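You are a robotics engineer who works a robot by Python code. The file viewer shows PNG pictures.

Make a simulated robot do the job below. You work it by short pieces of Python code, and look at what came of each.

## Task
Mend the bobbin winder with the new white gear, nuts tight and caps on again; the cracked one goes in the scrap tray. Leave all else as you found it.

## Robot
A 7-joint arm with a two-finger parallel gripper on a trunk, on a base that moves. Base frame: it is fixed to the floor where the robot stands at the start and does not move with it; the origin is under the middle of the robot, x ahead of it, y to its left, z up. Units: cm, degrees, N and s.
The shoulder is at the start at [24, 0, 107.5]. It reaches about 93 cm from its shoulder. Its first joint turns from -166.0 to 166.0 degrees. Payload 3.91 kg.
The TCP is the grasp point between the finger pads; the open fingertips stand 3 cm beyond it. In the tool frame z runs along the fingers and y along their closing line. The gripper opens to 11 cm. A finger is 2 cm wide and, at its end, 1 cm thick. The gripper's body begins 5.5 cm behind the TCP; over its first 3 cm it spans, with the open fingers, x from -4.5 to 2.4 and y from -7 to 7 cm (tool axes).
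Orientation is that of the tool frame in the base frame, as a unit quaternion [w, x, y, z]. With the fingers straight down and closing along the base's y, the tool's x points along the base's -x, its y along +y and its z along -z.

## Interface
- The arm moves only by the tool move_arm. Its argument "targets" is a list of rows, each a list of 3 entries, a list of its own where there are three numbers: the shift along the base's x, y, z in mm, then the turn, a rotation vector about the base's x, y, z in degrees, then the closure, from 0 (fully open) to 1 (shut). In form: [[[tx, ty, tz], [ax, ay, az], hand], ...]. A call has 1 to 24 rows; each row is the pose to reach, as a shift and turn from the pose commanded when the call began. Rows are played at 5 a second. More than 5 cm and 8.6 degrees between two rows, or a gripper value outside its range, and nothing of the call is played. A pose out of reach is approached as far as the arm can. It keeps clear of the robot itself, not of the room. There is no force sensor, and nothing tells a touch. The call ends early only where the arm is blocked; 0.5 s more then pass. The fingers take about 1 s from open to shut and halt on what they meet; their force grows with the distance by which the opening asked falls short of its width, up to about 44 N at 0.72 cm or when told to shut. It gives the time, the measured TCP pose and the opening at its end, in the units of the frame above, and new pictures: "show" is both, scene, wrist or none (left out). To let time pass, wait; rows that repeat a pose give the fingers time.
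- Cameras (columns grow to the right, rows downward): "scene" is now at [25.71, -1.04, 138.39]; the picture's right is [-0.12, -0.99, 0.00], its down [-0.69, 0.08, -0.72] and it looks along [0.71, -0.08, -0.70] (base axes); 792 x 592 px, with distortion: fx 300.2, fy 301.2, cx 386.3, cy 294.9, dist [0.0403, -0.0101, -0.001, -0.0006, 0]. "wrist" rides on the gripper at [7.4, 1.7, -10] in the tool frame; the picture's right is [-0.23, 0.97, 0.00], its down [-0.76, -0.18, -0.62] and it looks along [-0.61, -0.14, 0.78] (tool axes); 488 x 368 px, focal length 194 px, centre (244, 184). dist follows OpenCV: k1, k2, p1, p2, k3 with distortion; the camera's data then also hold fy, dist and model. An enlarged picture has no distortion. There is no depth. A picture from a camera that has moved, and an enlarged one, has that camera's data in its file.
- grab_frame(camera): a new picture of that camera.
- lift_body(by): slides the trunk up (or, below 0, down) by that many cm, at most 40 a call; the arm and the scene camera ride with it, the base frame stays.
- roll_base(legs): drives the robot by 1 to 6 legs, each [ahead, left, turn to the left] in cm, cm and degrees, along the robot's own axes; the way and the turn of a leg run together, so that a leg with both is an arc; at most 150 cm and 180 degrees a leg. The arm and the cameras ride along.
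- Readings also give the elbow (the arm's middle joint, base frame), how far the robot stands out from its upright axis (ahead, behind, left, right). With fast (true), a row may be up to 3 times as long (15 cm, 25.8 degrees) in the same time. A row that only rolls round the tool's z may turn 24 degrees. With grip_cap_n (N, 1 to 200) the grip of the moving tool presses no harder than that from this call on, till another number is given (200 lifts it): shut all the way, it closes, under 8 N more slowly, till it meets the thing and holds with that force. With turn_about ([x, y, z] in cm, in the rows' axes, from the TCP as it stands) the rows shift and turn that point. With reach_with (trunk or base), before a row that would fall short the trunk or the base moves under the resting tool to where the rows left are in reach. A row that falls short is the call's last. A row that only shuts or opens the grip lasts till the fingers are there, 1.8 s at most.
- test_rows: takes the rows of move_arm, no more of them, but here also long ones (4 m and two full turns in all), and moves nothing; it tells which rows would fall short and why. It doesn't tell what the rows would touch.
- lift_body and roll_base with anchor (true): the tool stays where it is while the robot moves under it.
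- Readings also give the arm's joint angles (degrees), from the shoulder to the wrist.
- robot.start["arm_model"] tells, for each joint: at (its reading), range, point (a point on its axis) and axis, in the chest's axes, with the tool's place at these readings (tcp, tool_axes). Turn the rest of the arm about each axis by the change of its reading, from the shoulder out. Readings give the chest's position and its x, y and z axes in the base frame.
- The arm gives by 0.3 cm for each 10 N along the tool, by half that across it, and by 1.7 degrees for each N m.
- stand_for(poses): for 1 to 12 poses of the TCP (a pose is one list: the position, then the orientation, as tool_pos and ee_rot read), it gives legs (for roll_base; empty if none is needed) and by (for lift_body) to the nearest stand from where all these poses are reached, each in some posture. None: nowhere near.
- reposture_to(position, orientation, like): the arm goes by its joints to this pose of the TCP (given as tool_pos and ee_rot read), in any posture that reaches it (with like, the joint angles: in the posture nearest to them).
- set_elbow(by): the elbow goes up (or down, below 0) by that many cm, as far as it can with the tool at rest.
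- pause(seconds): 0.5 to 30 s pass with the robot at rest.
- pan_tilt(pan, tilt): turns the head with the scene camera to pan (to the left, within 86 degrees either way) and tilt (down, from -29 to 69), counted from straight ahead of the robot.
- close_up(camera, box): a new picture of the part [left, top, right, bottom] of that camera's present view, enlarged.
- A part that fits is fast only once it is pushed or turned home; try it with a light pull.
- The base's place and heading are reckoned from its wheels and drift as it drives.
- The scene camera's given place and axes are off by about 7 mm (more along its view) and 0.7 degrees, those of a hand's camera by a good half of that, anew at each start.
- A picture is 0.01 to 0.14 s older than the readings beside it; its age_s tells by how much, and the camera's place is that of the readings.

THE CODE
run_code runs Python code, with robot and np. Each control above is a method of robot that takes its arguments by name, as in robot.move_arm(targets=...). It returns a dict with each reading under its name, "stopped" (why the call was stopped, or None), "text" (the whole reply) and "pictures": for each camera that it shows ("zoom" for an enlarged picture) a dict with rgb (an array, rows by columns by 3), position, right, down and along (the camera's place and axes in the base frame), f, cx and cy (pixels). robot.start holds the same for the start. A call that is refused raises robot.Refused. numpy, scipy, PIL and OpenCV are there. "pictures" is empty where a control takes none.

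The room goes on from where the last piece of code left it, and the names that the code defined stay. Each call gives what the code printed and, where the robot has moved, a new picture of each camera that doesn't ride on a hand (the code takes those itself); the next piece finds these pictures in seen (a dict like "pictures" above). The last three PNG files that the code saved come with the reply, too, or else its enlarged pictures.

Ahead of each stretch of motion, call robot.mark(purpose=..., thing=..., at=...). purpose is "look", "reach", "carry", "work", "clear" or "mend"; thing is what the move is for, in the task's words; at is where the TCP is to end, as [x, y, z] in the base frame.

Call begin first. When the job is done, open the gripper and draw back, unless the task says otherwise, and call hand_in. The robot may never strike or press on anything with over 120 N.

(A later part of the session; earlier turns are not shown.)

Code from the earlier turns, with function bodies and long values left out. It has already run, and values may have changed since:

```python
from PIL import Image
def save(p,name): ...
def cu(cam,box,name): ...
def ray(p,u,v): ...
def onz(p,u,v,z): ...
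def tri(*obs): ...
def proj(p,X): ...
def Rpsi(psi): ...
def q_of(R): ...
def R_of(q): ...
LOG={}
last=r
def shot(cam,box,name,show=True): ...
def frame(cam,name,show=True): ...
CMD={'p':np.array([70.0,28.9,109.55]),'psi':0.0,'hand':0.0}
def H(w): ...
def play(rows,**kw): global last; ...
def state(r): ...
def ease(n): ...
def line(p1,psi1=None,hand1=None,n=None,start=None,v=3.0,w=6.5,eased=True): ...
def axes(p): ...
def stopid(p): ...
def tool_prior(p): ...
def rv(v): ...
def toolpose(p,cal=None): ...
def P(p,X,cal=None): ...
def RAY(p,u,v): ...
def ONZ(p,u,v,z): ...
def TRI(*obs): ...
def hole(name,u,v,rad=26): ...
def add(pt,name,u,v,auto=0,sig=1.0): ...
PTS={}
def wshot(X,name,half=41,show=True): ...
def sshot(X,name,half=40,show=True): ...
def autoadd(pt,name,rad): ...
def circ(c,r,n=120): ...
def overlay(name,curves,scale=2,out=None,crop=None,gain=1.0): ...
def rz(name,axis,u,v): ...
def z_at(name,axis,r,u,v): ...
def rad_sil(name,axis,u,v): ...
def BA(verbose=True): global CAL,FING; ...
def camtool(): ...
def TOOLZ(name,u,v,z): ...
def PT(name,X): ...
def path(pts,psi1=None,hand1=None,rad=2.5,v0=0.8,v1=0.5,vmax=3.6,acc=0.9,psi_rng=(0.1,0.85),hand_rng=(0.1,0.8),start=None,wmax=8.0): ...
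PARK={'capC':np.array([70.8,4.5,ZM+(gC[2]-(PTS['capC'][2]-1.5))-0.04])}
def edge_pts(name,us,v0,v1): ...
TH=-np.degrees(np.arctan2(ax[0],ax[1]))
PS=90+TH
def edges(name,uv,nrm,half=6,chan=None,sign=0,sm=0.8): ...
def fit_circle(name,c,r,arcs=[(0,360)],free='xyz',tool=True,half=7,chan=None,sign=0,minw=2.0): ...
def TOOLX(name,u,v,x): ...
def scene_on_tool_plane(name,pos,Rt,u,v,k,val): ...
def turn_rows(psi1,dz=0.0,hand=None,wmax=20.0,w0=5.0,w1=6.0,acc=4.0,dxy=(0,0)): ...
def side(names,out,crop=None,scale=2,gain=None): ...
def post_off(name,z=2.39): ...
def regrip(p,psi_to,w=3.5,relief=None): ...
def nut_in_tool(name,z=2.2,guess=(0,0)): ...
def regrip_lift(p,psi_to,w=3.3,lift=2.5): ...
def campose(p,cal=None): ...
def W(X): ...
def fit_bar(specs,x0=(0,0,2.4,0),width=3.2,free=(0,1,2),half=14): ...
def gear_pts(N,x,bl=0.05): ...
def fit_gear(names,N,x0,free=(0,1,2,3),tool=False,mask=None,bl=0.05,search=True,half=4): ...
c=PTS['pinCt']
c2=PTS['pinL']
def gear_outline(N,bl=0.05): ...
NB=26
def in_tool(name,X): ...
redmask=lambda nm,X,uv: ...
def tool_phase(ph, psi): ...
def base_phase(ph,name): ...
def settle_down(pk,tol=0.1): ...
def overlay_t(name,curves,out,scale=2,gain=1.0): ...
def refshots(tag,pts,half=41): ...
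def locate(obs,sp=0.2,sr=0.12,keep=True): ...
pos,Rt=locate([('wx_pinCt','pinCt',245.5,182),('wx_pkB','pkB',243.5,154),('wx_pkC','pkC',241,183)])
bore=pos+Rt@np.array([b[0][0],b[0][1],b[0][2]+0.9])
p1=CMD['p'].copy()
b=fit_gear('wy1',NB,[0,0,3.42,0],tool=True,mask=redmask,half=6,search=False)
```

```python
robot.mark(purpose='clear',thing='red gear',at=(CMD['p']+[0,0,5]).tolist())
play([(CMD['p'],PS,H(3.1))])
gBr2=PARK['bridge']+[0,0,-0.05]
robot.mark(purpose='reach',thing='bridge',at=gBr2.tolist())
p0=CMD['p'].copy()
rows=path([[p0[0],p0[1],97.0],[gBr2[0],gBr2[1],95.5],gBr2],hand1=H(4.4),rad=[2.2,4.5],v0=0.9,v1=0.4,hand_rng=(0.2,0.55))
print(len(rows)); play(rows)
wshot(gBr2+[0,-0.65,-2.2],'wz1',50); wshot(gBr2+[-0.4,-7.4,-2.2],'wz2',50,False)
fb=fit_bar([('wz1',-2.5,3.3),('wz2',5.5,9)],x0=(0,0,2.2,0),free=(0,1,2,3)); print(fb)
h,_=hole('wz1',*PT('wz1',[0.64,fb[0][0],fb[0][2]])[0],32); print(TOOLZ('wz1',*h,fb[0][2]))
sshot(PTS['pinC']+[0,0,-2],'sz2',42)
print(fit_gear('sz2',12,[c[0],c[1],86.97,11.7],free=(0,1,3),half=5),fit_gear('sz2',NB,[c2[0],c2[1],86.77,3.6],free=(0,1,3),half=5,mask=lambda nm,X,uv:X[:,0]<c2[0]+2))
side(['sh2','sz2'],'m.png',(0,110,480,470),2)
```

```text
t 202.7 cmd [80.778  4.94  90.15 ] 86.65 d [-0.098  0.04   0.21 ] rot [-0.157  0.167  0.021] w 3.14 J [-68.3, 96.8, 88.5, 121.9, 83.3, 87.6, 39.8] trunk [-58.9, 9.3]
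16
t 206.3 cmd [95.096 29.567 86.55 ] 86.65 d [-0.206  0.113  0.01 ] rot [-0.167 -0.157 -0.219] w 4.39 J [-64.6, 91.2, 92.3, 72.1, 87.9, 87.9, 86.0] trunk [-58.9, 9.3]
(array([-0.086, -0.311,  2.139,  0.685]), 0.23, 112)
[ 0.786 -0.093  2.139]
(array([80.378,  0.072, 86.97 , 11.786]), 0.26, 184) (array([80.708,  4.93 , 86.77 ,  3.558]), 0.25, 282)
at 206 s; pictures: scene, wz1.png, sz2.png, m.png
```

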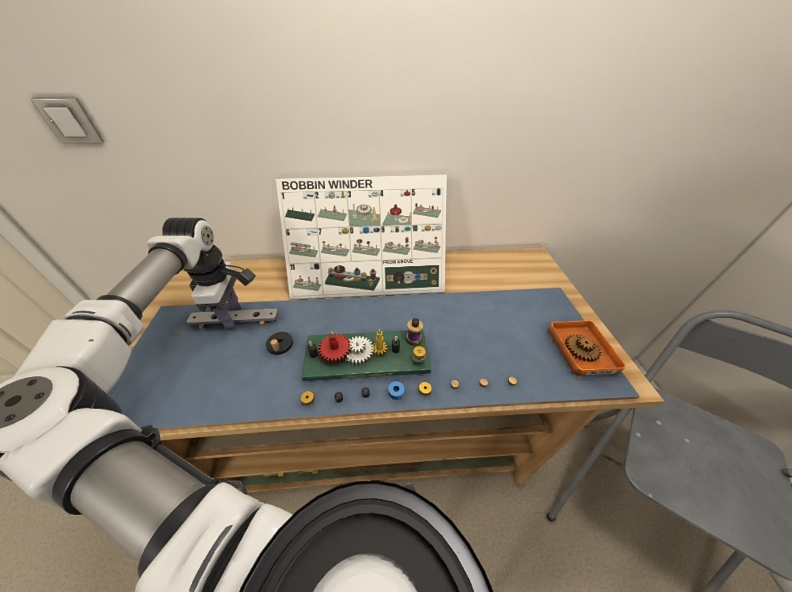

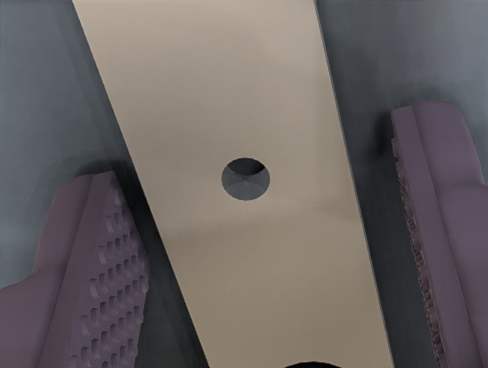

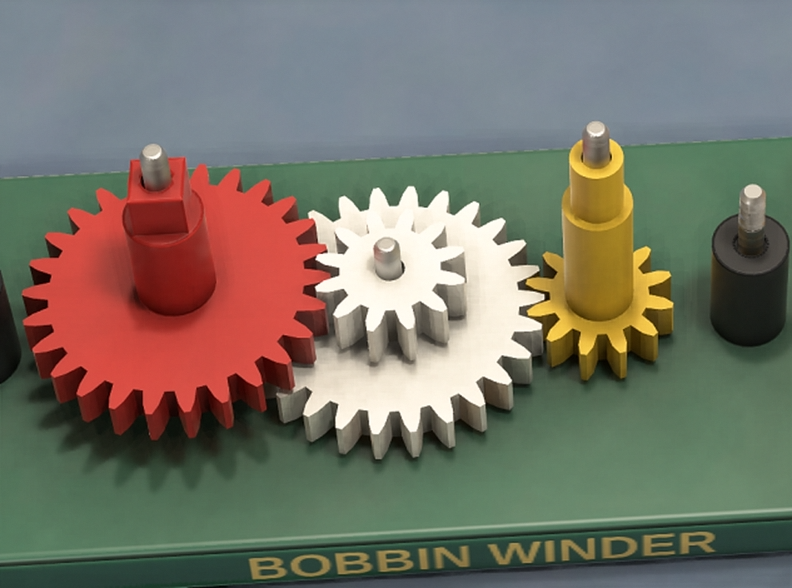

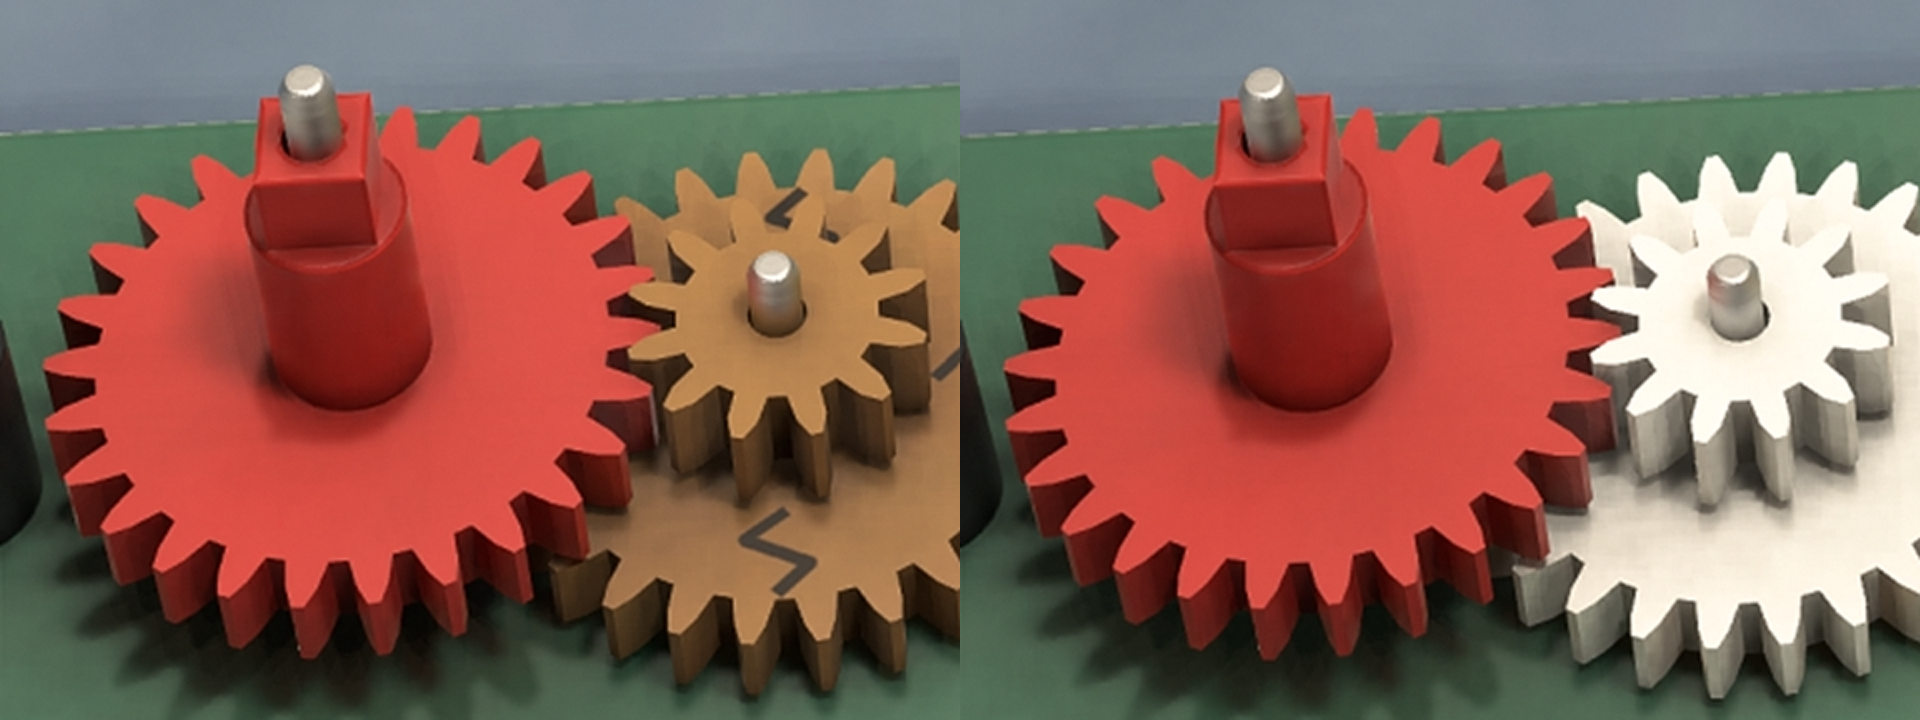

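```python
gBr2=CMD['p']+Rpsi(PS).apply([0.1,-0.08,0])
play([(gBr2,PS,H(3.8)),(gBr2,PS,1.0)],grip_cap_n=25)
wshot(gBr2+[0,-0.65,-2.2],'wA_1',50,False); h,_=hole('wA_1',*PT('wA_1',[0.66,0,2.14])[0],32); th=TOOLZ('wA_1',*h,2.14); print(th)
tgt=PTS['pinC']-Rpsi(PS).apply([th[0],th[1],0]); hov=np.array([tgt[0]+0.08,tgt[1]-0.03,91.0+2.95])
robot.mark(purpose='carry',thing='bridge',at=[tgt[0],tgt[1],90.1])
rows=path([[gBr2[0],gBr2[1],97.0],[hov[0],hov[1],97.0],hov+[0,0,1.2]],rad=[5,1.2],v0=0.6,v1=0.4,vmax=3.4)
rows+=[(hov+[0,0,dz],PS,1.0) for dz in(0.8,0.4,0)]
print(len(rows)); play(rows)
frame('wrist','wB_',False); wshot(hov+[0,-0.65,-2.2],'wB_1',50,False); wshot(hov+[-0.4,-7.0,-2.2],'wB_2',66)
fb=fit_bar([('wB_1',-2.5,3.3),('wB_2',3.5,9)],x0=(0,0,2.15,0),free=(0,1,2,3)); print(fb)
refshots('wB_',['pinR','pinL','pkB','pkC']); sshot(PTS['pinL']+[0,1.5,-2.5],'sB_1');
```

```text
t 207.4 cmd [95.17  29.463 86.55 ] 86.65 d [-0.17   0.127 -0.   ] rot [-0.167 -0.157 -0.219] w 3.16 J [-64.4, 91.2, 92.3, 72.1, 88.0, 87.9, 85.9] trunk [-58.9, 9.3]
[0.649 0.    2.14 ]
20
t 211.8 cmd [80.524  0.711 93.95 ] 86.65 d [-0.064 -0.031  0.01 ] rot [-0.083 -0.079 -0.219] w 3.16 J [-63.2, 99.7, 84.3, 122.1, 78.8, 89.4, 34.1] trunk [-58.9, 9.3]
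(array([-0.008, -0.132,  2.188,  0.012]), 0.01, 85)
pinR [245.5 185.3]
pinL [246.5 182.7]
pkB [245.2 184.5]
pkC [244.6 183.7]
at 212 s; pictures: scene, wB_2.png, refs.png, sB_1.png
```

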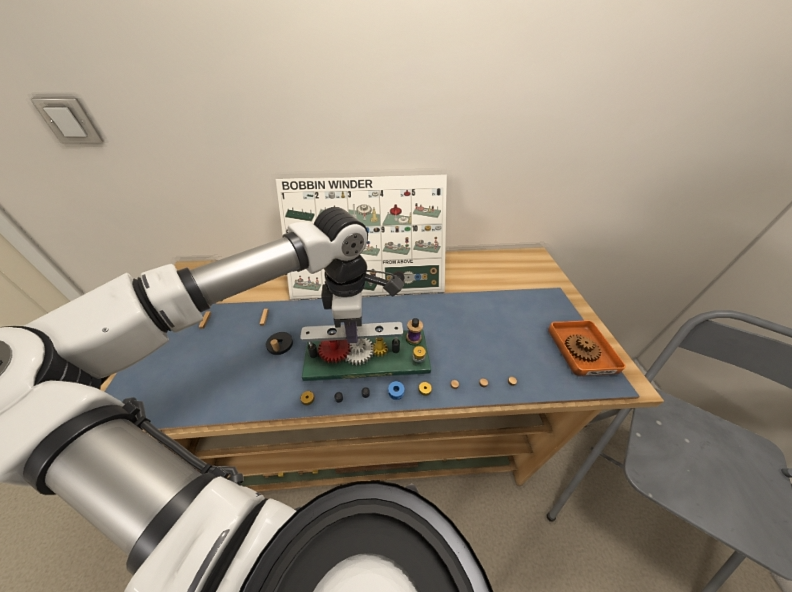

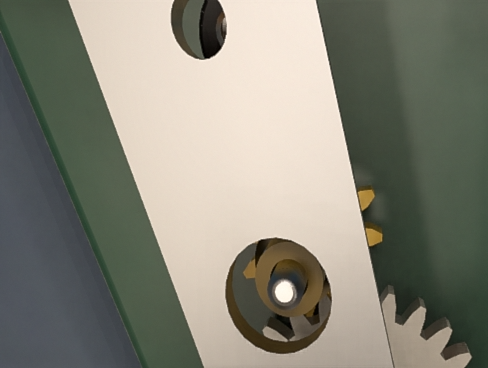

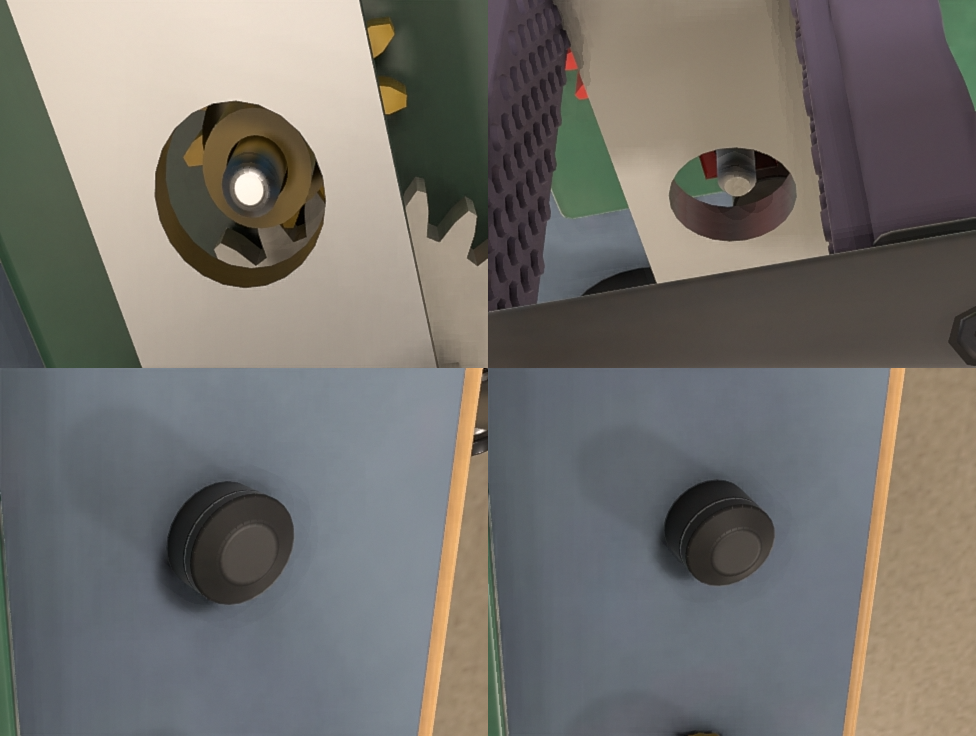

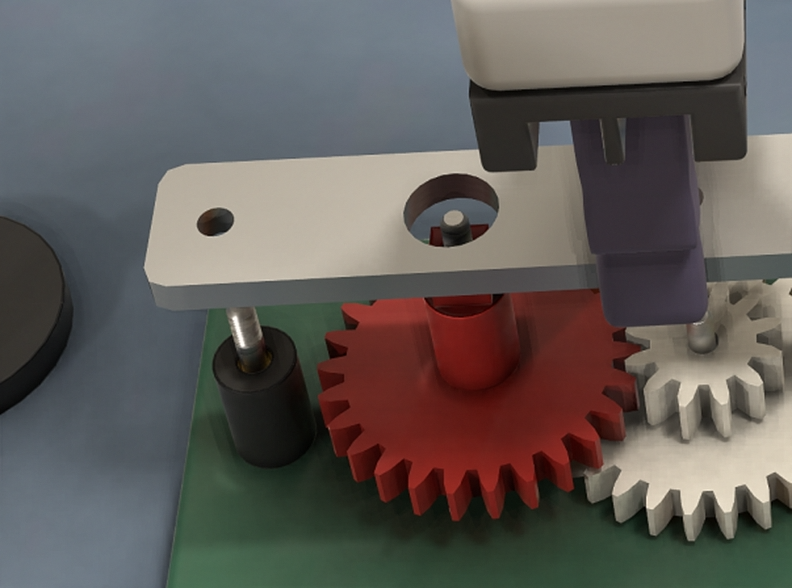

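```python
pos,Rt=locate([('wB__pinR','pinR',249,187),('wB__pinL','pinL',249,185.5),('wB__pkB','pkB',248.5,185.5),('wB__pkC','pkC',247.5,184)])
zt=2.188
hy=fit_circle('wB__pinR',[5.45,0,zt],0.87,free='xyr',half=10,chan=[1,1,1],sign=1); hr=fit_circle('wB__pinL',[-4.15,0,zt],0.97,free='xyr',half=8,chan=[1,1,1],sign=1)
he=fit_circle('wB_2',[8.95,-0.02,zt],0.37,free='xyr',half=8,chan=[1,1,1],sign=1); hc=fit_circle('wB_1',[0.65,0,zt],0.37,free='xyr',half=6,chan=[1,1,1],sign=1)
for n,h_,ref in[('red',hr,'pinL'),('mid',hc,'pinCt'),('yel',hy,'pinR'),('end',he,'postR')]:
    X=pos+Rt@h_[0][:3]; print(n,h_,'err',X[:2]-PTS[ref][:2],'z',X[2])
```

```text
tool-cmd [ 0.006  0.047 -0.057] rot [-0.236 -0.047 -0.141] res [-0.2  0.   0.2 -0.4  0.  -0.2 -0.   0.7]
red (array([-4.205,  0.002,  2.188,  0.974]), 0.24, 120, 120) err [0.097 0.068] z 91.68742298500668
mid (array([ 0.617, -0.009,  2.188,  0.376]), 0.21, 115, 120) err [0.098 0.042] z 91.70704656606107
yel (array([ 5.427, -0.02 ,  2.188,  0.871]), 0.21, 120, 120) err [0.092 0.047] z 91.72662472137644
end (array([ 8.924, -0.029,  2.188,  0.373]), 0.21, 82, 120) err [0.091 0.039] z 91.74085668428715
at 212 s; pictures: none, as the robot has not moved
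```

```python
p1=CMD['p']+[-0.09,-0.045,0]
play([(p1+[0,0,-dz],PS,1.0) for dz in(0.1,0.4,0.8,1.15,1.45)])
wshot(CMD['p']+[0,-0.65,-2.2],'wC_1',50,False); wshot(CMD['p']+[-0.4,-7.0,-2.2],'wC_2',66,False)
refshots('wC_',['pinR','pinL','pkB','pkC'])
```

```text
t 213.1 cmd [80.434  0.666 92.5  ] 86.65 d [ 0.076  0.194 -0.06 ] rot [-0.083 -0.079 -0.219] w 3.16 J [-63.3, 98.8, 86.1, 122.7, 80.5, 88.3, 33.9] trunk [-58.9, 9.3]
pinR [241.5 185.8]
pinL [243.8 184.3]
pkB [246.9 182.7]
pkC [241.9 185. ]
at 213 s; pictures: scene, refs.png
```

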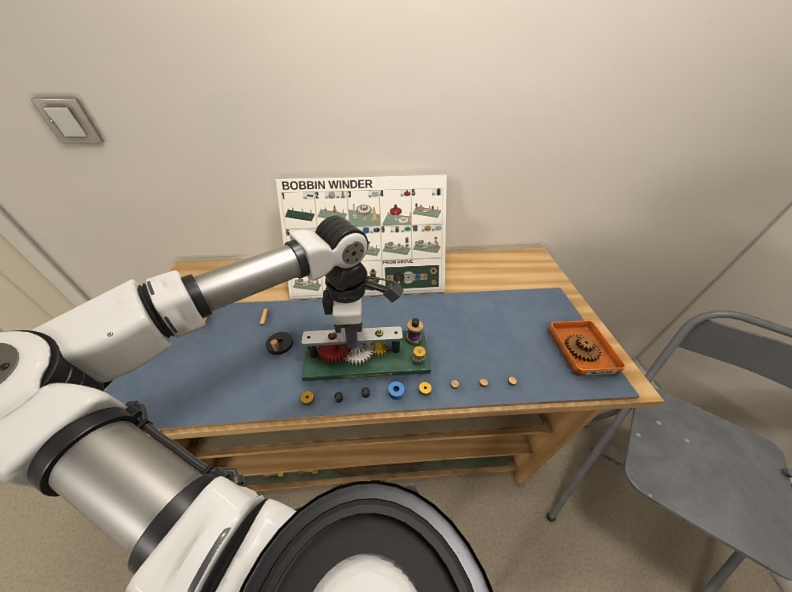

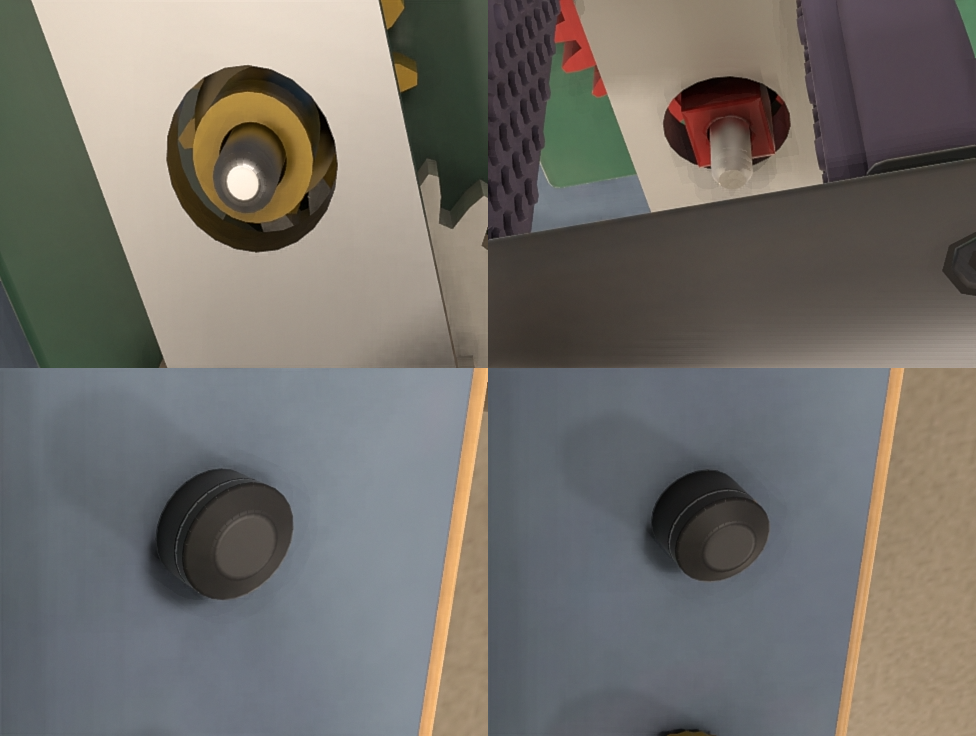

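```python
pos,Rt=locate([('wC__pinR','pinR',242.5,181.5),('wC__pinL','pinL',244.5,179.5),('wC__pkB','pkB',245,179),('wC__pkC','pkC',241.5,180)])
hy=fit_circle('wC__pinR',[5.43,-0.02,zt],0.87,free='xy',half=6,chan=[1,1,1],sign=1)
for n,X_,ref in[('red',hr[0][:3],'pinL'),('mid',hc[0][:3],'pinCt'),('yel',hy[0][:3],'pinR'),('end',he[0][:3],'postR')]:
    X=pos+Rt@(X_+[0,0,0.8]); print(n,X_,'err',X[:2]-PTS[ref][:2],'bottom z',X[2])
print(fit_circle('wC__pinR',[80.13,-4.7,90.6],0.6,free='xyz',tool=False,half=6,chan=[1,1,-1],sign=-1))
```

```text
tool-cmd [ 0.059  0.131 -0.02 ] rot [-0.298 -0.098 -0.176] res [-0.1 -0.1  0.1 -0.3  0.4 -0.1 -0.4  0.7]
red [-4.205  0.002  2.188] err [0.066 0.099] bottom z 89.47041428458165
mid [ 0.617 -0.009  2.188] err [0.063 0.074] bottom z 89.4950053811089
yel [ 5.428 -0.021  2.188] err [0.055 0.078] bottom z 89.51954310979765
end [ 8.924 -0.029  2.188] err [0.051 0.071] bottom z 89.53737521106684
(array([80.128, -4.699, 90.543,  0.6  ]), 0.02, 120, 120)
at 213 s; pictures: none, as the robot has not moved
```

```python
p1=CMD['p']+[-0.06,-0.08,-0.12]
play([(p1,PS,1.0)])
def blob(name,u,v,r=22):
    im=LOG[name]['rgb'].astype(float); u,v=int(u),int(v); sub=im[v-r:v+r,u-r:u+r].min(2); m=sub>225; ys,xs=np.nonzero(m); return xs.mean()+u-r+.5,ys.mean()+v-r+.5,len(xs)
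def capfit(name,pt):
    f=fit_circle(name,PTS[pt],0.44,free='xyr',tool=False,half=8,chan=[1,1,1],sign=-1,minw=0.8); return P(LOG[name],f[0][:3]),f
refshots('wD_',['pinR','pinL','pkB','pkC'])
print(blob('wD__pinR',244,184),capfit('wD__pkB','pkB'),capfit('wD__pkC','pkC'))
```

```text
t 213.5 cmd [80.374  0.586 92.38 ] 86.65 d [0.026 0.054 0.13 ] rot [-0.005 -0.162 -0.219] w 3.16 J [-63.2, 98.8, 86.1, 122.9, 80.6, 88.3, 33.6] trunk [-58.9, 9.3]
pinR [246.7 183.4]
pinL [245.  185.7]
pkB [244.  181.5]
pkC [246.5 186.4]
(np.float64(241.37272727272727), np.float64(164.97272727272727), 55) (array([250.688, 173.203]), (array([71.042, -0.954, 84.388,  0.422]), 0.47, 120, 120)) (array([253.053, 179.669]), (array([70.723,  4.393, 84.375,  0.417]), 0.24, 120, 120))
at 214 s; pictures: scene, refs.png
```

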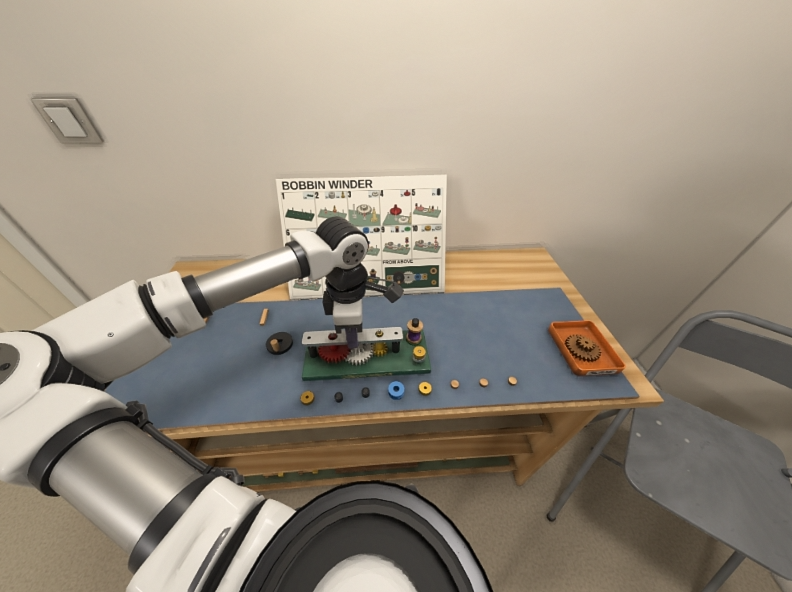

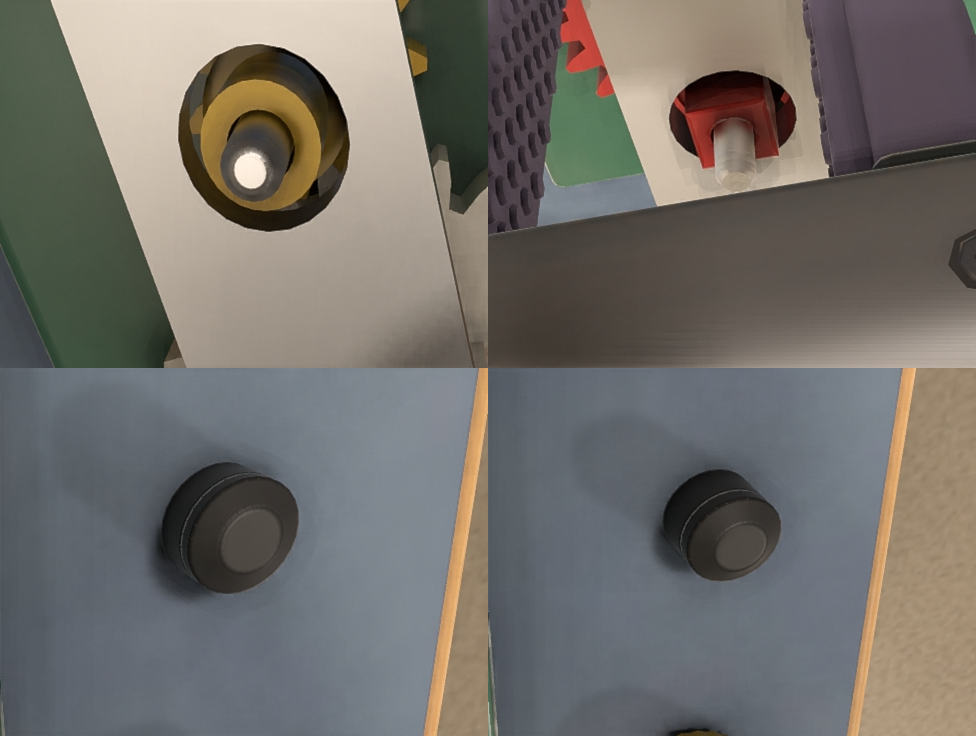

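```python
pos,Rt=locate([('wD__pinR','pinR',250.5,171),('wD__pinL','pinL',248.5,179.5),('wD__pkB','pkB',250.7,173),('wD__pkC','pkC',253,179.5)])
hy=fit_circle('wD__pinR',[5.43,-0.02,zt],0.87,free='xy',half=6,chan=[1,1,1],sign=1)
for n,X_,ref in[('red',hr[0][:3],'pinL'),('mid',hc[0][:3],'pinCt'),('yel',hy[0][:3],'pinR'),('end',he[0][:3],'postR')]:
    X=pos+Rt@(X_+[0,0,0.8]); print(n,X_,'err',X[:2]-PTS[ref][:2],'bottom z',X[2])
```

```text
tool-cmd [0.07  0.15  0.031] rot [-0.266 -0.152 -0.211] res [ 0.2 -0.2  0.3  0.4 -0.1 -0.4 -0.6  0.4]
red [-4.205  0.002  2.188] err [0.022 0.04 ] bottom z 89.40408858827135
mid [ 0.617 -0.009  2.188] err [0.017 0.015] bottom z 89.42573006005493
yel [ 5.428 -0.022  2.188] err [0.007 0.02 ] bottom z 89.4473278385425
end [ 8.924 -0.029  2.188] err [-0.     0.012] bottom z 89.46301946211852
at 214 s; pictures: none, as the robot has not moved
```

```python
p1=CMD['p'].copy()
play([(p1+[0,0,-dz],PS,1.0) for dz in(0.15,0.35,0.55,0.8)])
wshot(CMD['p']+[0,-0.65,-2.2],'wE_1',50,False); wshot(CMD['p']+[-0.4,-7.0,-2.2],'wE_2',66,False)
fb=fit_bar([('wE_1',-2.5,3.3),('wE_2',3.5,9)],x0=(0,0,2.18,0),free=(0,1,2,3)); print(fb)
if last['tool_pos'][2]-CMD['p'][2]<0.3 and abs(fb[0][3])<0.6:
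    play([(p1+[0,0,-dz],PS,1.0) for dz in(1.15,1.5,1.8,2.1,2.33)])
    wshot(CMD['p']+[0,-0.65,-2.2],'wF_1',50); wshot(CMD['p']+[-0.4,-7.0,-2.2],'wF_2',66,False)
    print(fit_bar([('wF_1',-2.5,3.3),('wF_2',3.5,9)],x0=(0,0,2.18,0),free=(0,1,2,3)))
sshot(PTS['pinL']+[0,1.5,-3.5],'sF_1'); sshot(PTS['pinR']+[0,0,-4.5],'sF_2');
```

```text
t 214.6 cmd [80.374  0.586 91.58 ] 86.65 d [-0.064  0.144  0.27 ] rot [-0.662 -0.467 -0.303] w 3.16 J [-63.4, 98.3, 86.6, 123.3, 81.3, 87.6, 33.6] trunk [-58.9, 9.3]
(array([ 0.005, -0.227,  2.134,  0.186]), 0.2, 88)
t 216.1 cmd [80.374  0.586 90.05 ] 86.65 d [0.056 0.104 0.05 ] rot [ 0.     0.    -0.219] w 3.15 J [-62.9, 97.4, 88.9, 123.3, 83.3, 86.8, 33.2] trunk [-58.9, 9.3]
(array([ 0.013, -0.178,  1.882,  0.856]), 0.19, 85)
at 216 s; pictures: scene, wF_1.png, sF_1.png, sF_2.png
```

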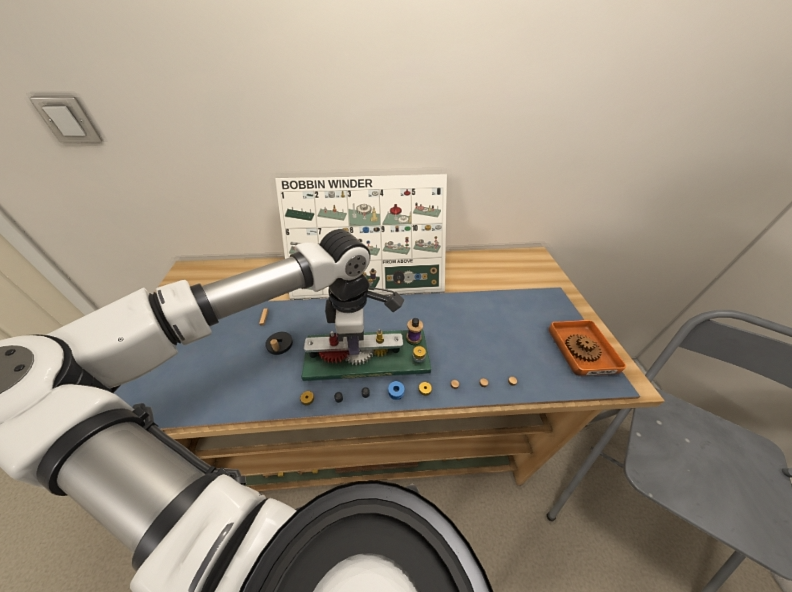

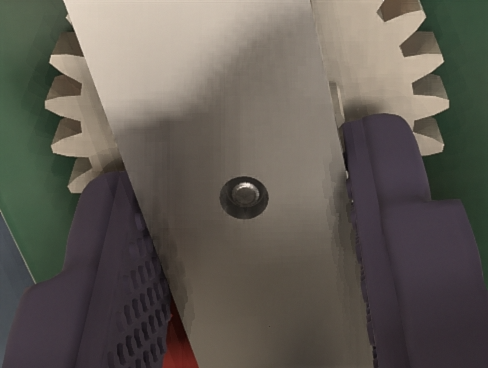

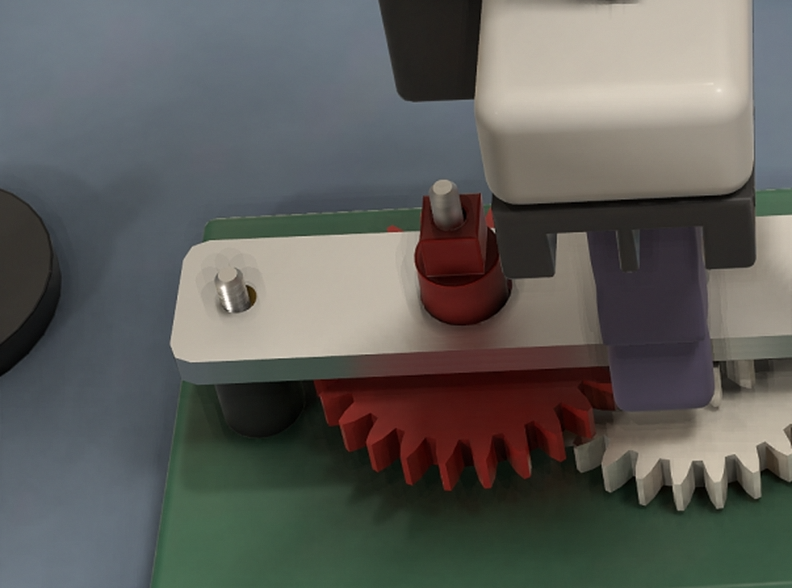

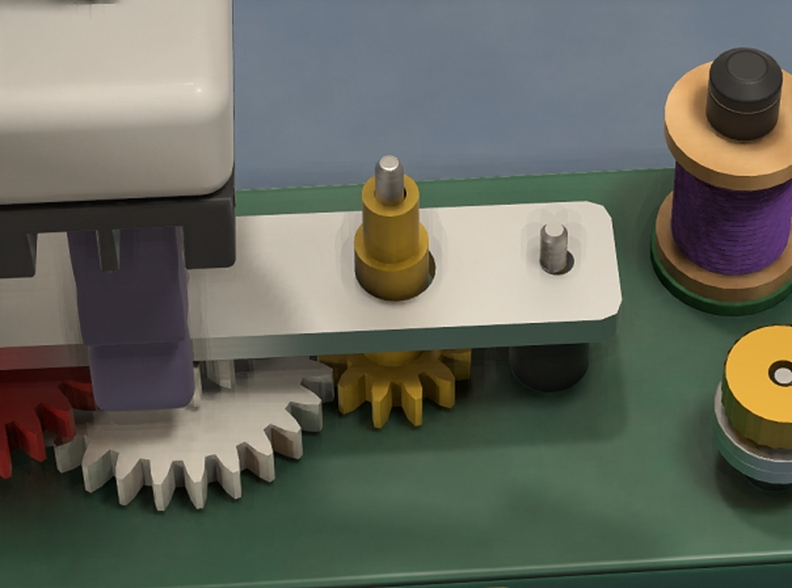

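```python
play([(CMD['p']+[0,0,-0.28],PS,1.0)])
robot.mark(purpose='clear',thing='bridge',at=(CMD['p']+[0,0,5]).tolist())
play([(CMD['p'],PS,H(4.3))])
wshot(CMD['p']+[0,-0.65,-2.0],'wG_1',50,False); wshot(CMD['p']+[-0.4,-7.0,-2.0],'wG_2',66,False)
print(fit_bar([('wG_1',-2.5,3.3),('wG_2',3.5,9)],x0=(0,0,1.9,0),free=(0,1,2,3)))
gNL=PARK['nutL']+[0.08,0,0.0]
robot.mark(purpose='reach',thing='left nut',at=gNL.tolist())
p0=CMD['p'].copy()
rows=path([[p0[0],p0[1],96.6],[gNL[0],gNL[1],95.5],gNL],psi1=180+TH,hand1=H(3.7),rad=[2.2,4.0],v0=0.9,v1=0.35,psi_rng=(0.2,0.8),hand_rng=(0.3,0.6),vmax=3.2,wmax=14)
print(len(rows)); play(rows,fast=True)
wshot(gNL+[0,0,-2.3],'wH_1',41); print(nut_in_tool('wH_1',2.1))
sshot(PTS['pinL']+[0,1.5,-3.5],'sH_1',show=False); sshot(PTS['pinR']+[0,0,-4.5],'sH_2',show=False)
Image.fromarray(np.vstack([np.hstack([LOG[a]['rgb'][140:520] for a in pr]) for pr in(('sd1','sH_1'),('sd2','sH_2'))])).save('m.png')
```

```text
t 216.5 cmd [80.374  0.586 89.77 ] 86.65 d [-0.104  0.224  0.35 ] rot [-0.083 -0.079 -0.219] w 3.12 J [-62.9, 97.3, 89.1, 123.3, 83.5, 86.6, 33.2] trunk [-58.9, 9.3]
t 217.3 cmd [80.374  0.586 89.77 ] 86.65 d [0.036 0.104 0.19 ] rot [-0.083 -0.079 -0.219] w 4.34 J [-62.9, 97.2, 89.3, 123.4, 83.7, 86.5, 33.2] trunk [-58.9, 9.3]
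(array([ 0.009, -0.212,  1.76 ,  0.608]), 0.24, 104)
14
t 220.5 cmd [71.48 10.6  86.08] 176.65 d [-0.04 -0.14  0.16] rot [-0.111  0.118 -0.206] w 3.8 J [-85.9, 103.5, 97.3, 136.6, 85.7, 75.2, -45.9] trunk [-58.9, 9.3]
(array([-0.047, -0.01 ,  2.083,  1.225]), 0.23, 117, 120)
at 221 s; pictures: scene, wH_1.png, m.png
```

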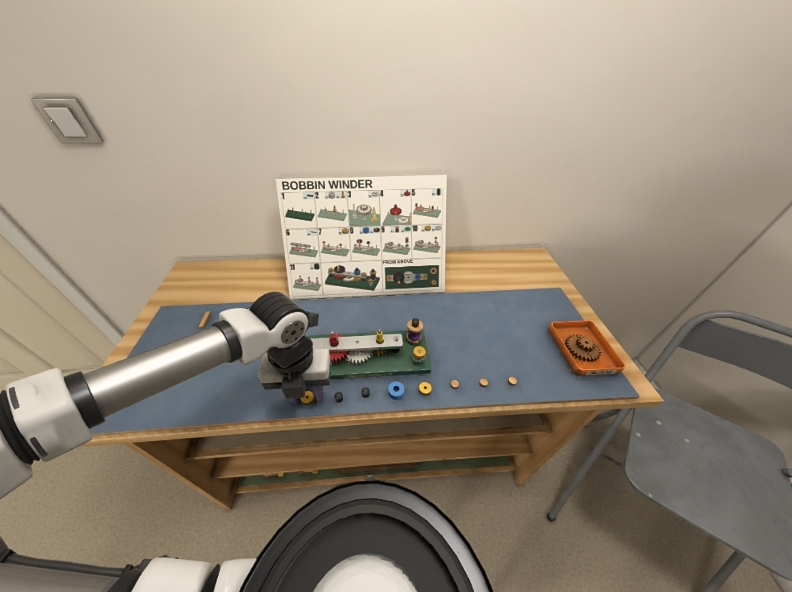

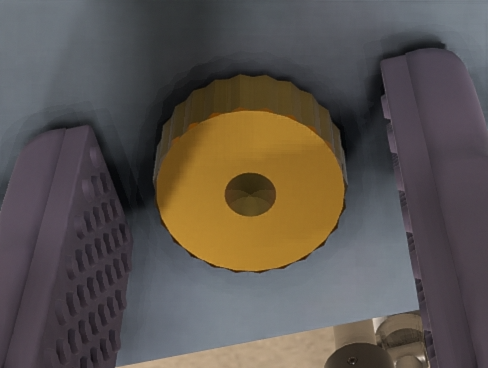

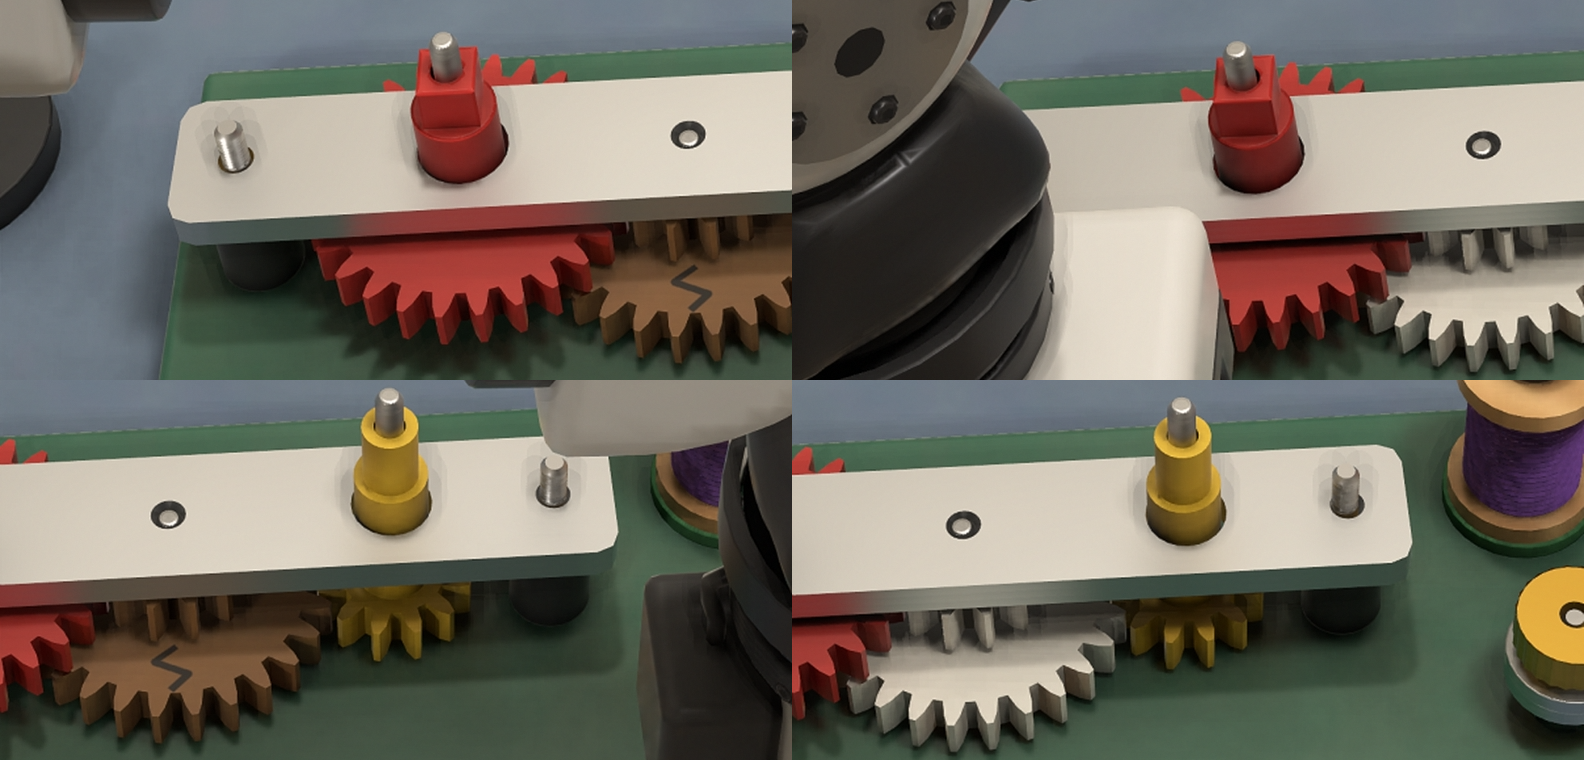

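```python
gNL=CMD['p']+Rpsi(CMD['psi']).apply([-0.04,-0.01,0])
play([(gNL,CMD['psi'],H(3.1)),(gNL,CMD['psi'],1.0)],grip_cap_n=25)
hov=np.array([PTS['postL'][0],PTS['postL'][1],95.1])
robot.mark(purpose='carry',thing='left nut',at=[hov[0],hov[1],91.6])
rows=path([[gNL[0],gNL[1],96.2],[hov[0],hov[1],96.2],hov],psi1=297,rad=[4.5,1.0],v0=0.7,v1=0.4,psi_rng=(0.12,0.88),vmax=3.0,wmax=15)
print(len(rows)); play(rows,fast=True)
wshot(PTS['postL']+[0,0,1.3],'wI_1',41); nt=nut_in_tool('wI_1',2.1); print(nt); print(P(LOG['wI_1'],PTS['postL']),P(LOG['wI_1'],PTS['postL']*[1,1,0]+[0,0,87.96]))
frame('wrist','wI_');
```

```text
t 222.1 cmd [71.441 10.612 86.08 ] 176.65 d [-0.041 -0.182  0.15 ] rot [-0.111  0.118 -0.206] w 2.19 J [-86.1, 103.6, 97.1, 136.8, 85.6, 75.3, -45.9] trunk [-58.9, 9.3]
13
t 225.2 cmd [80.964  9.68  95.1  ] 297.0 d [-0.074  0.11   0.1  ] rot [-0.022 -0.255 -0.087] w 2.19 J [-74.7, 111.7, 89.7, 118.8, 70.8, 79.9, -159.5] trunk [-58.9, 9.3]
(array([ 0.071, -0.004,  2.167,  1.225]), 0.25, 80, 120)
[245.477 145.283] [245.283 116.408]
at 225 s; pictures: scene, wI_1.png, wI_.png
```

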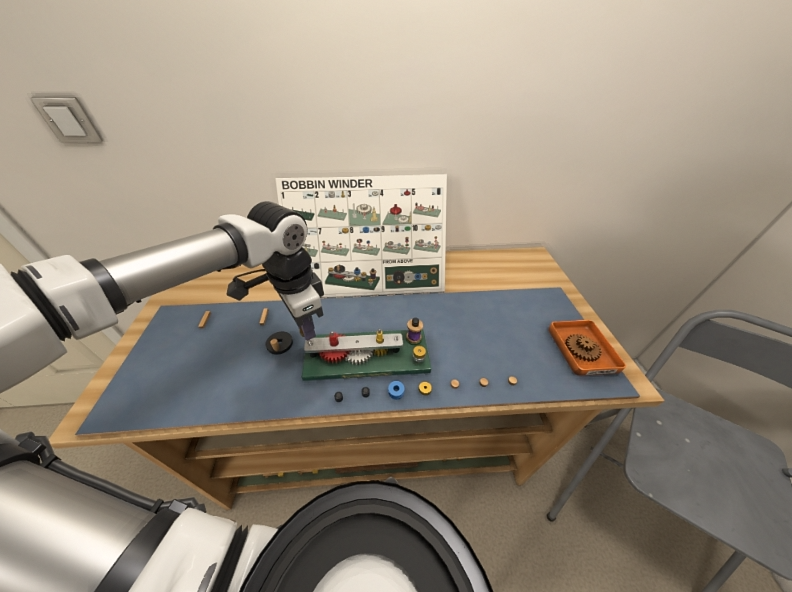

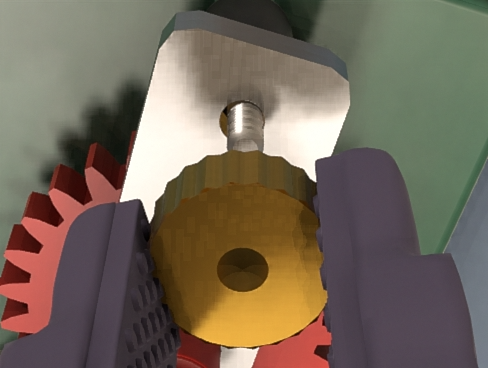

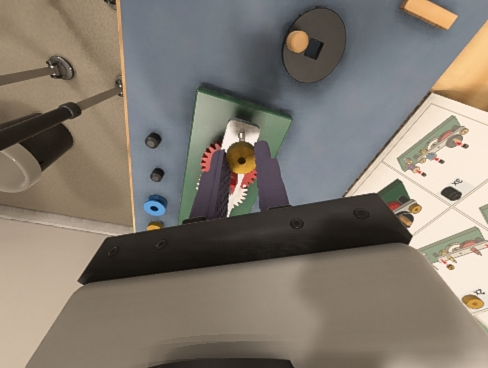

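```python
refshots('wI_',['pkB','pkC'])
(u1,v1),_=capfit('wI__pkB','pkB'); (u2,v2),_=capfit('wI__pkC','pkC'); print(u1,v1,u2,v2)
pos,Rt=locate([('wI_1','postL',245.5,146.5),('wI__pkB','pkB',u1,v1),('wI__pkC','pkC',u2,v2)],keep=False)
nb=pos+Rt@np.array([nt[0][0],nt[0][1],nt[0][2]+1.2]); print('nut bottom',nb,'err',nb-PTS['postL'])
```

```text
pkB [242.8 183.9]
pkC [246.  182.5]
244.78230845793894 183.47358819234978 247.97636498159602 184.1312393691001
tool-cmd [-0.055  0.072  0.055] rot [ 0.131 -0.22   0.049] res [-0.   0.1 -0.1  0.5  0.1 -0.5]
nut bottom [80.886  9.82  91.789] err [-0.078  0.14   2.754]
at 225 s; pictures: refs.png
```

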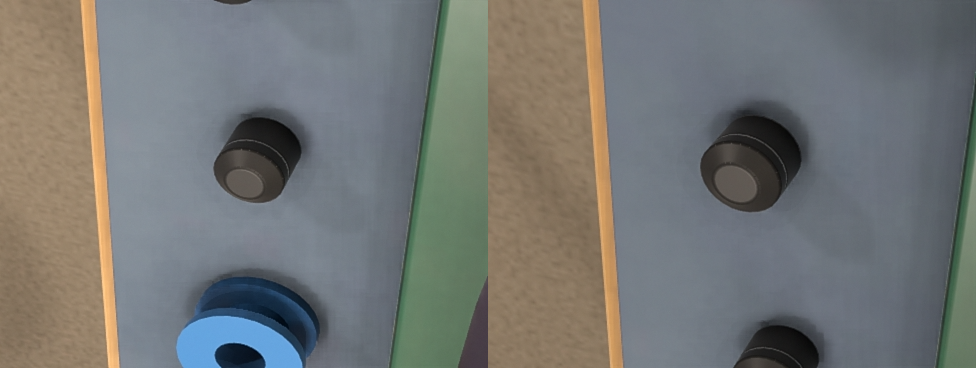

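```python
def autoloc(tag,pts=('pkB','pkC'),extra=[]):
    obs=[]
    for n in pts:
        wshot(PTS[n],tag+n,41,False); (u,v),f=capfit(tag+n,n); print(n,f); obs.append((tag+n,n,u,v))
    return locate(obs+extra,keep=False)
p1=CMD['p']+[0.075,-0.13,0]
play([(p1+[0,0,-dz],297,1.0) for dz in(0.6,1.4,2.0,2.45)])
pos,Rt=autoloc('wJ_'); wshot(PTS['postL']+[0,0,0.8],'wJ_1',41); nt=nut_in_tool('wJ_1',2.1); print(nt)
nb=pos+Rt@np.array([nt[0][0],nt[0][1],nt[0][2]+1.2]); print('err',nb-PTS['postL']); sshot(PTS['nutL'],'sJ_1');
```

```text
t 226.5 cmd [81.039  9.55  92.65 ] 297.0 d [-0.089  0.02   0.06 ] rot [-0.06  -0.098 -0.087] w 2.19 J [-73.8, 109.3, 92.3, 119.4, 74.2, 78.5, -160.6] trunk [-58.9, 9.3]
pkB (array([71.172, -0.885, 84.388,  0.41 ]), 0.02, 120, 120)
pkC (array([70.856,  4.418, 84.375,  0.41 ]), 0.03, 120, 120)
tool-cmd [-0.005  0.12   0.097] rot [ 0.005 -0.181  0.001] res [-0.2  0.5  0.2 -0.5]
(array([ 0.063, -0.005,  2.182,  1.225]), 0.28, 86, 120)
err [0.047 0.044 0.33 ]
at 226 s; pictures: scene, wJ_1.png, sJ_1.png
```

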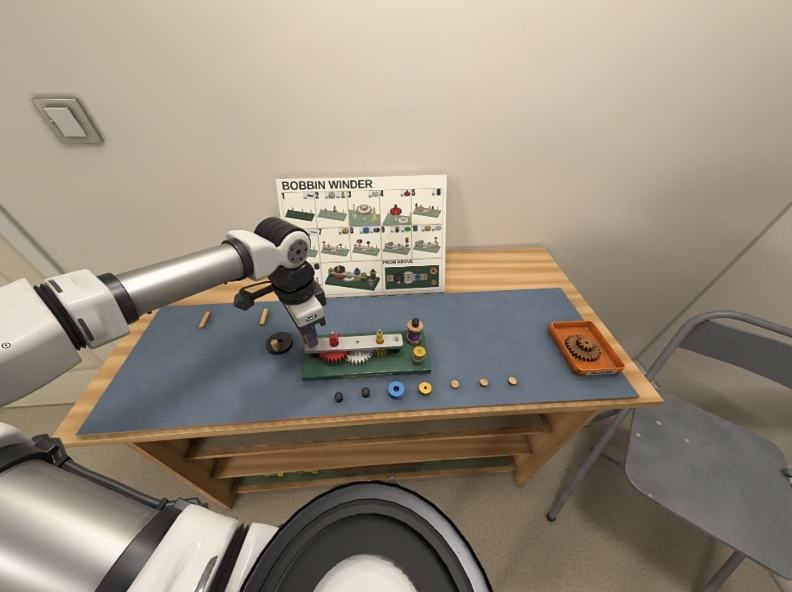

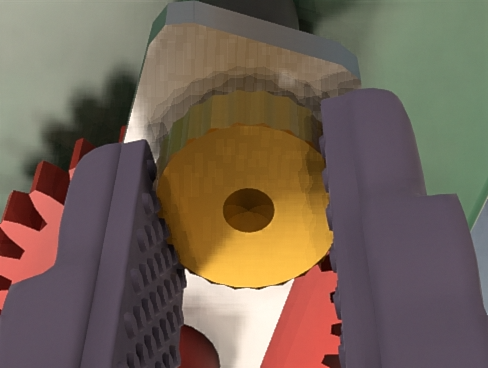

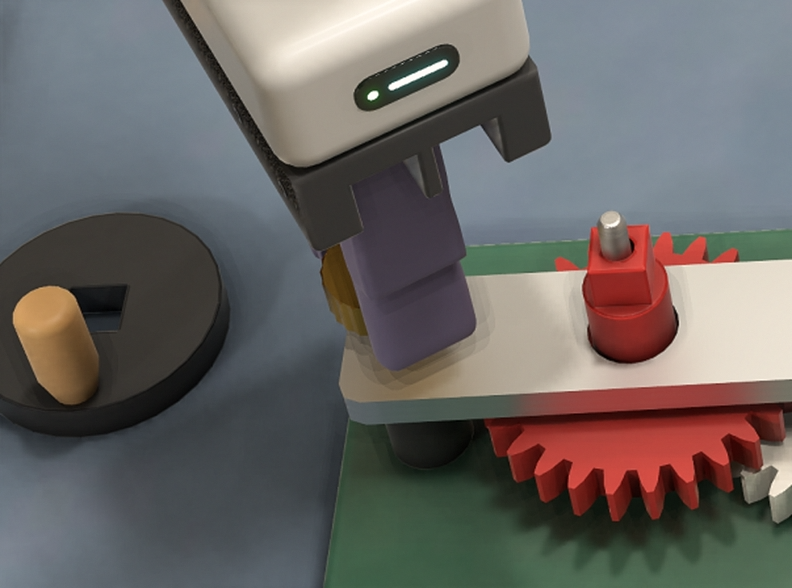

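```python
p1=CMD['p']+[-0.03,-0.03,0]
play([(p1+[0,0,-dz],297,1.0) for dz in(0.25,0.5,0.8,1.15)])
wshot(PTS['postL']+[0,0,0.3],'wK_1',41); print(post_off('wK_1',2.15)); pos,Rt=autoloc('wK_'); print('nut top z',pos[2]-nut_in_tool('wK_1',2.15)[0][2])
```

```text
t 227.5 cmd [81.009  9.52  91.5  ] 297.0 d [-0.119  0.09   0.24 ] rot [-0.06  -0.098 -0.087] w 2.19 J [-73.5, 108.8, 93.5, 119.7, 75.2, 77.8, -161.0] trunk [-58.9, 9.3]
(array([ 0.064, -0.005,  2.195,  1.225]), array([  3.392, -14.9  , 260.   ]))
pkB (array([71.22 , -0.713, 84.388,  0.408]), 0.24, 120, 120)
pkC (array([70.906,  4.562, 84.375,  0.407]), 0.13, 120, 120)
tool-cmd [-0.047  0.094  0.305] rot [-0.024 -0.195 -0.005] res [-0.2  0.6  0.1 -0.4]
nut top z 89.61012433305233
at 228 s; pictures: scene, wK_1.png
```

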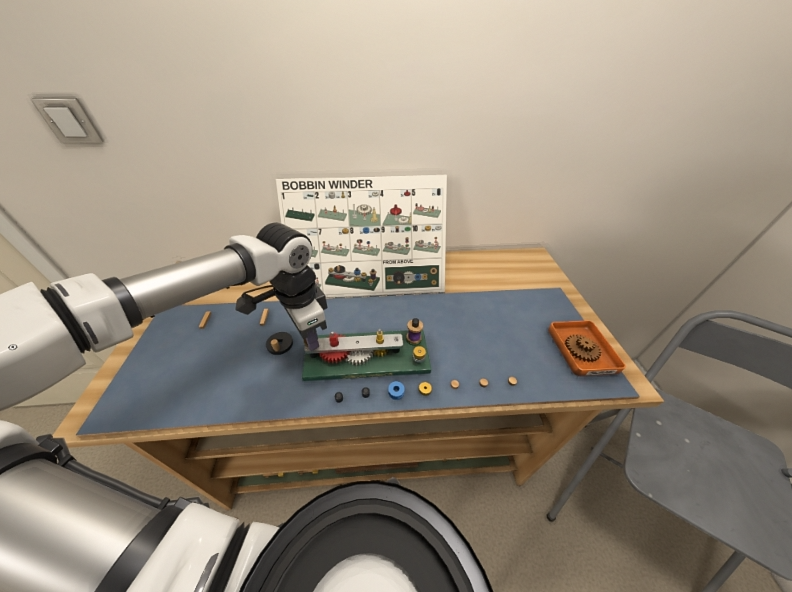

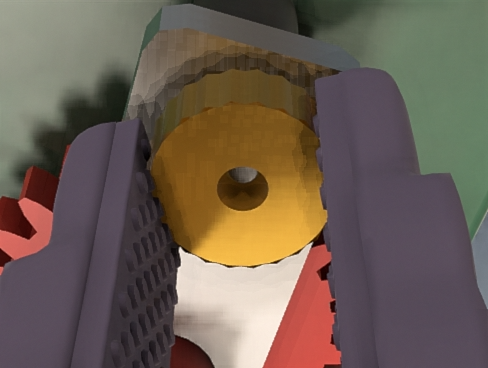

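```python
robot.mark(purpose='work',thing='left nut',at=[80.96,9.68,91.2])
play(turn_rows(-28,dz=-0.08,dxy=(-0.06,0.18)))
wshot(PTS['postL']+[0,0,0.3],'wL_1',41); print(post_off('wL_1',2.15))
```

```text
t 231.7 cmd [80.949  9.7   91.42 ] -28.0 d [0.041 0.    0.26 ] rot [-0.083 -0.333  0.122] w 2.19 J [-73.2, 91.0, 83.1, 119.9, 85.9, 95.1, 160.8] trunk [-58.9, 9.3]
(array([ 0.049, -0.008,  2.208,  1.225]), array([  0.098, -12.749, 390.   ]))
at 232 s; pictures: scene, wL_1.png
```

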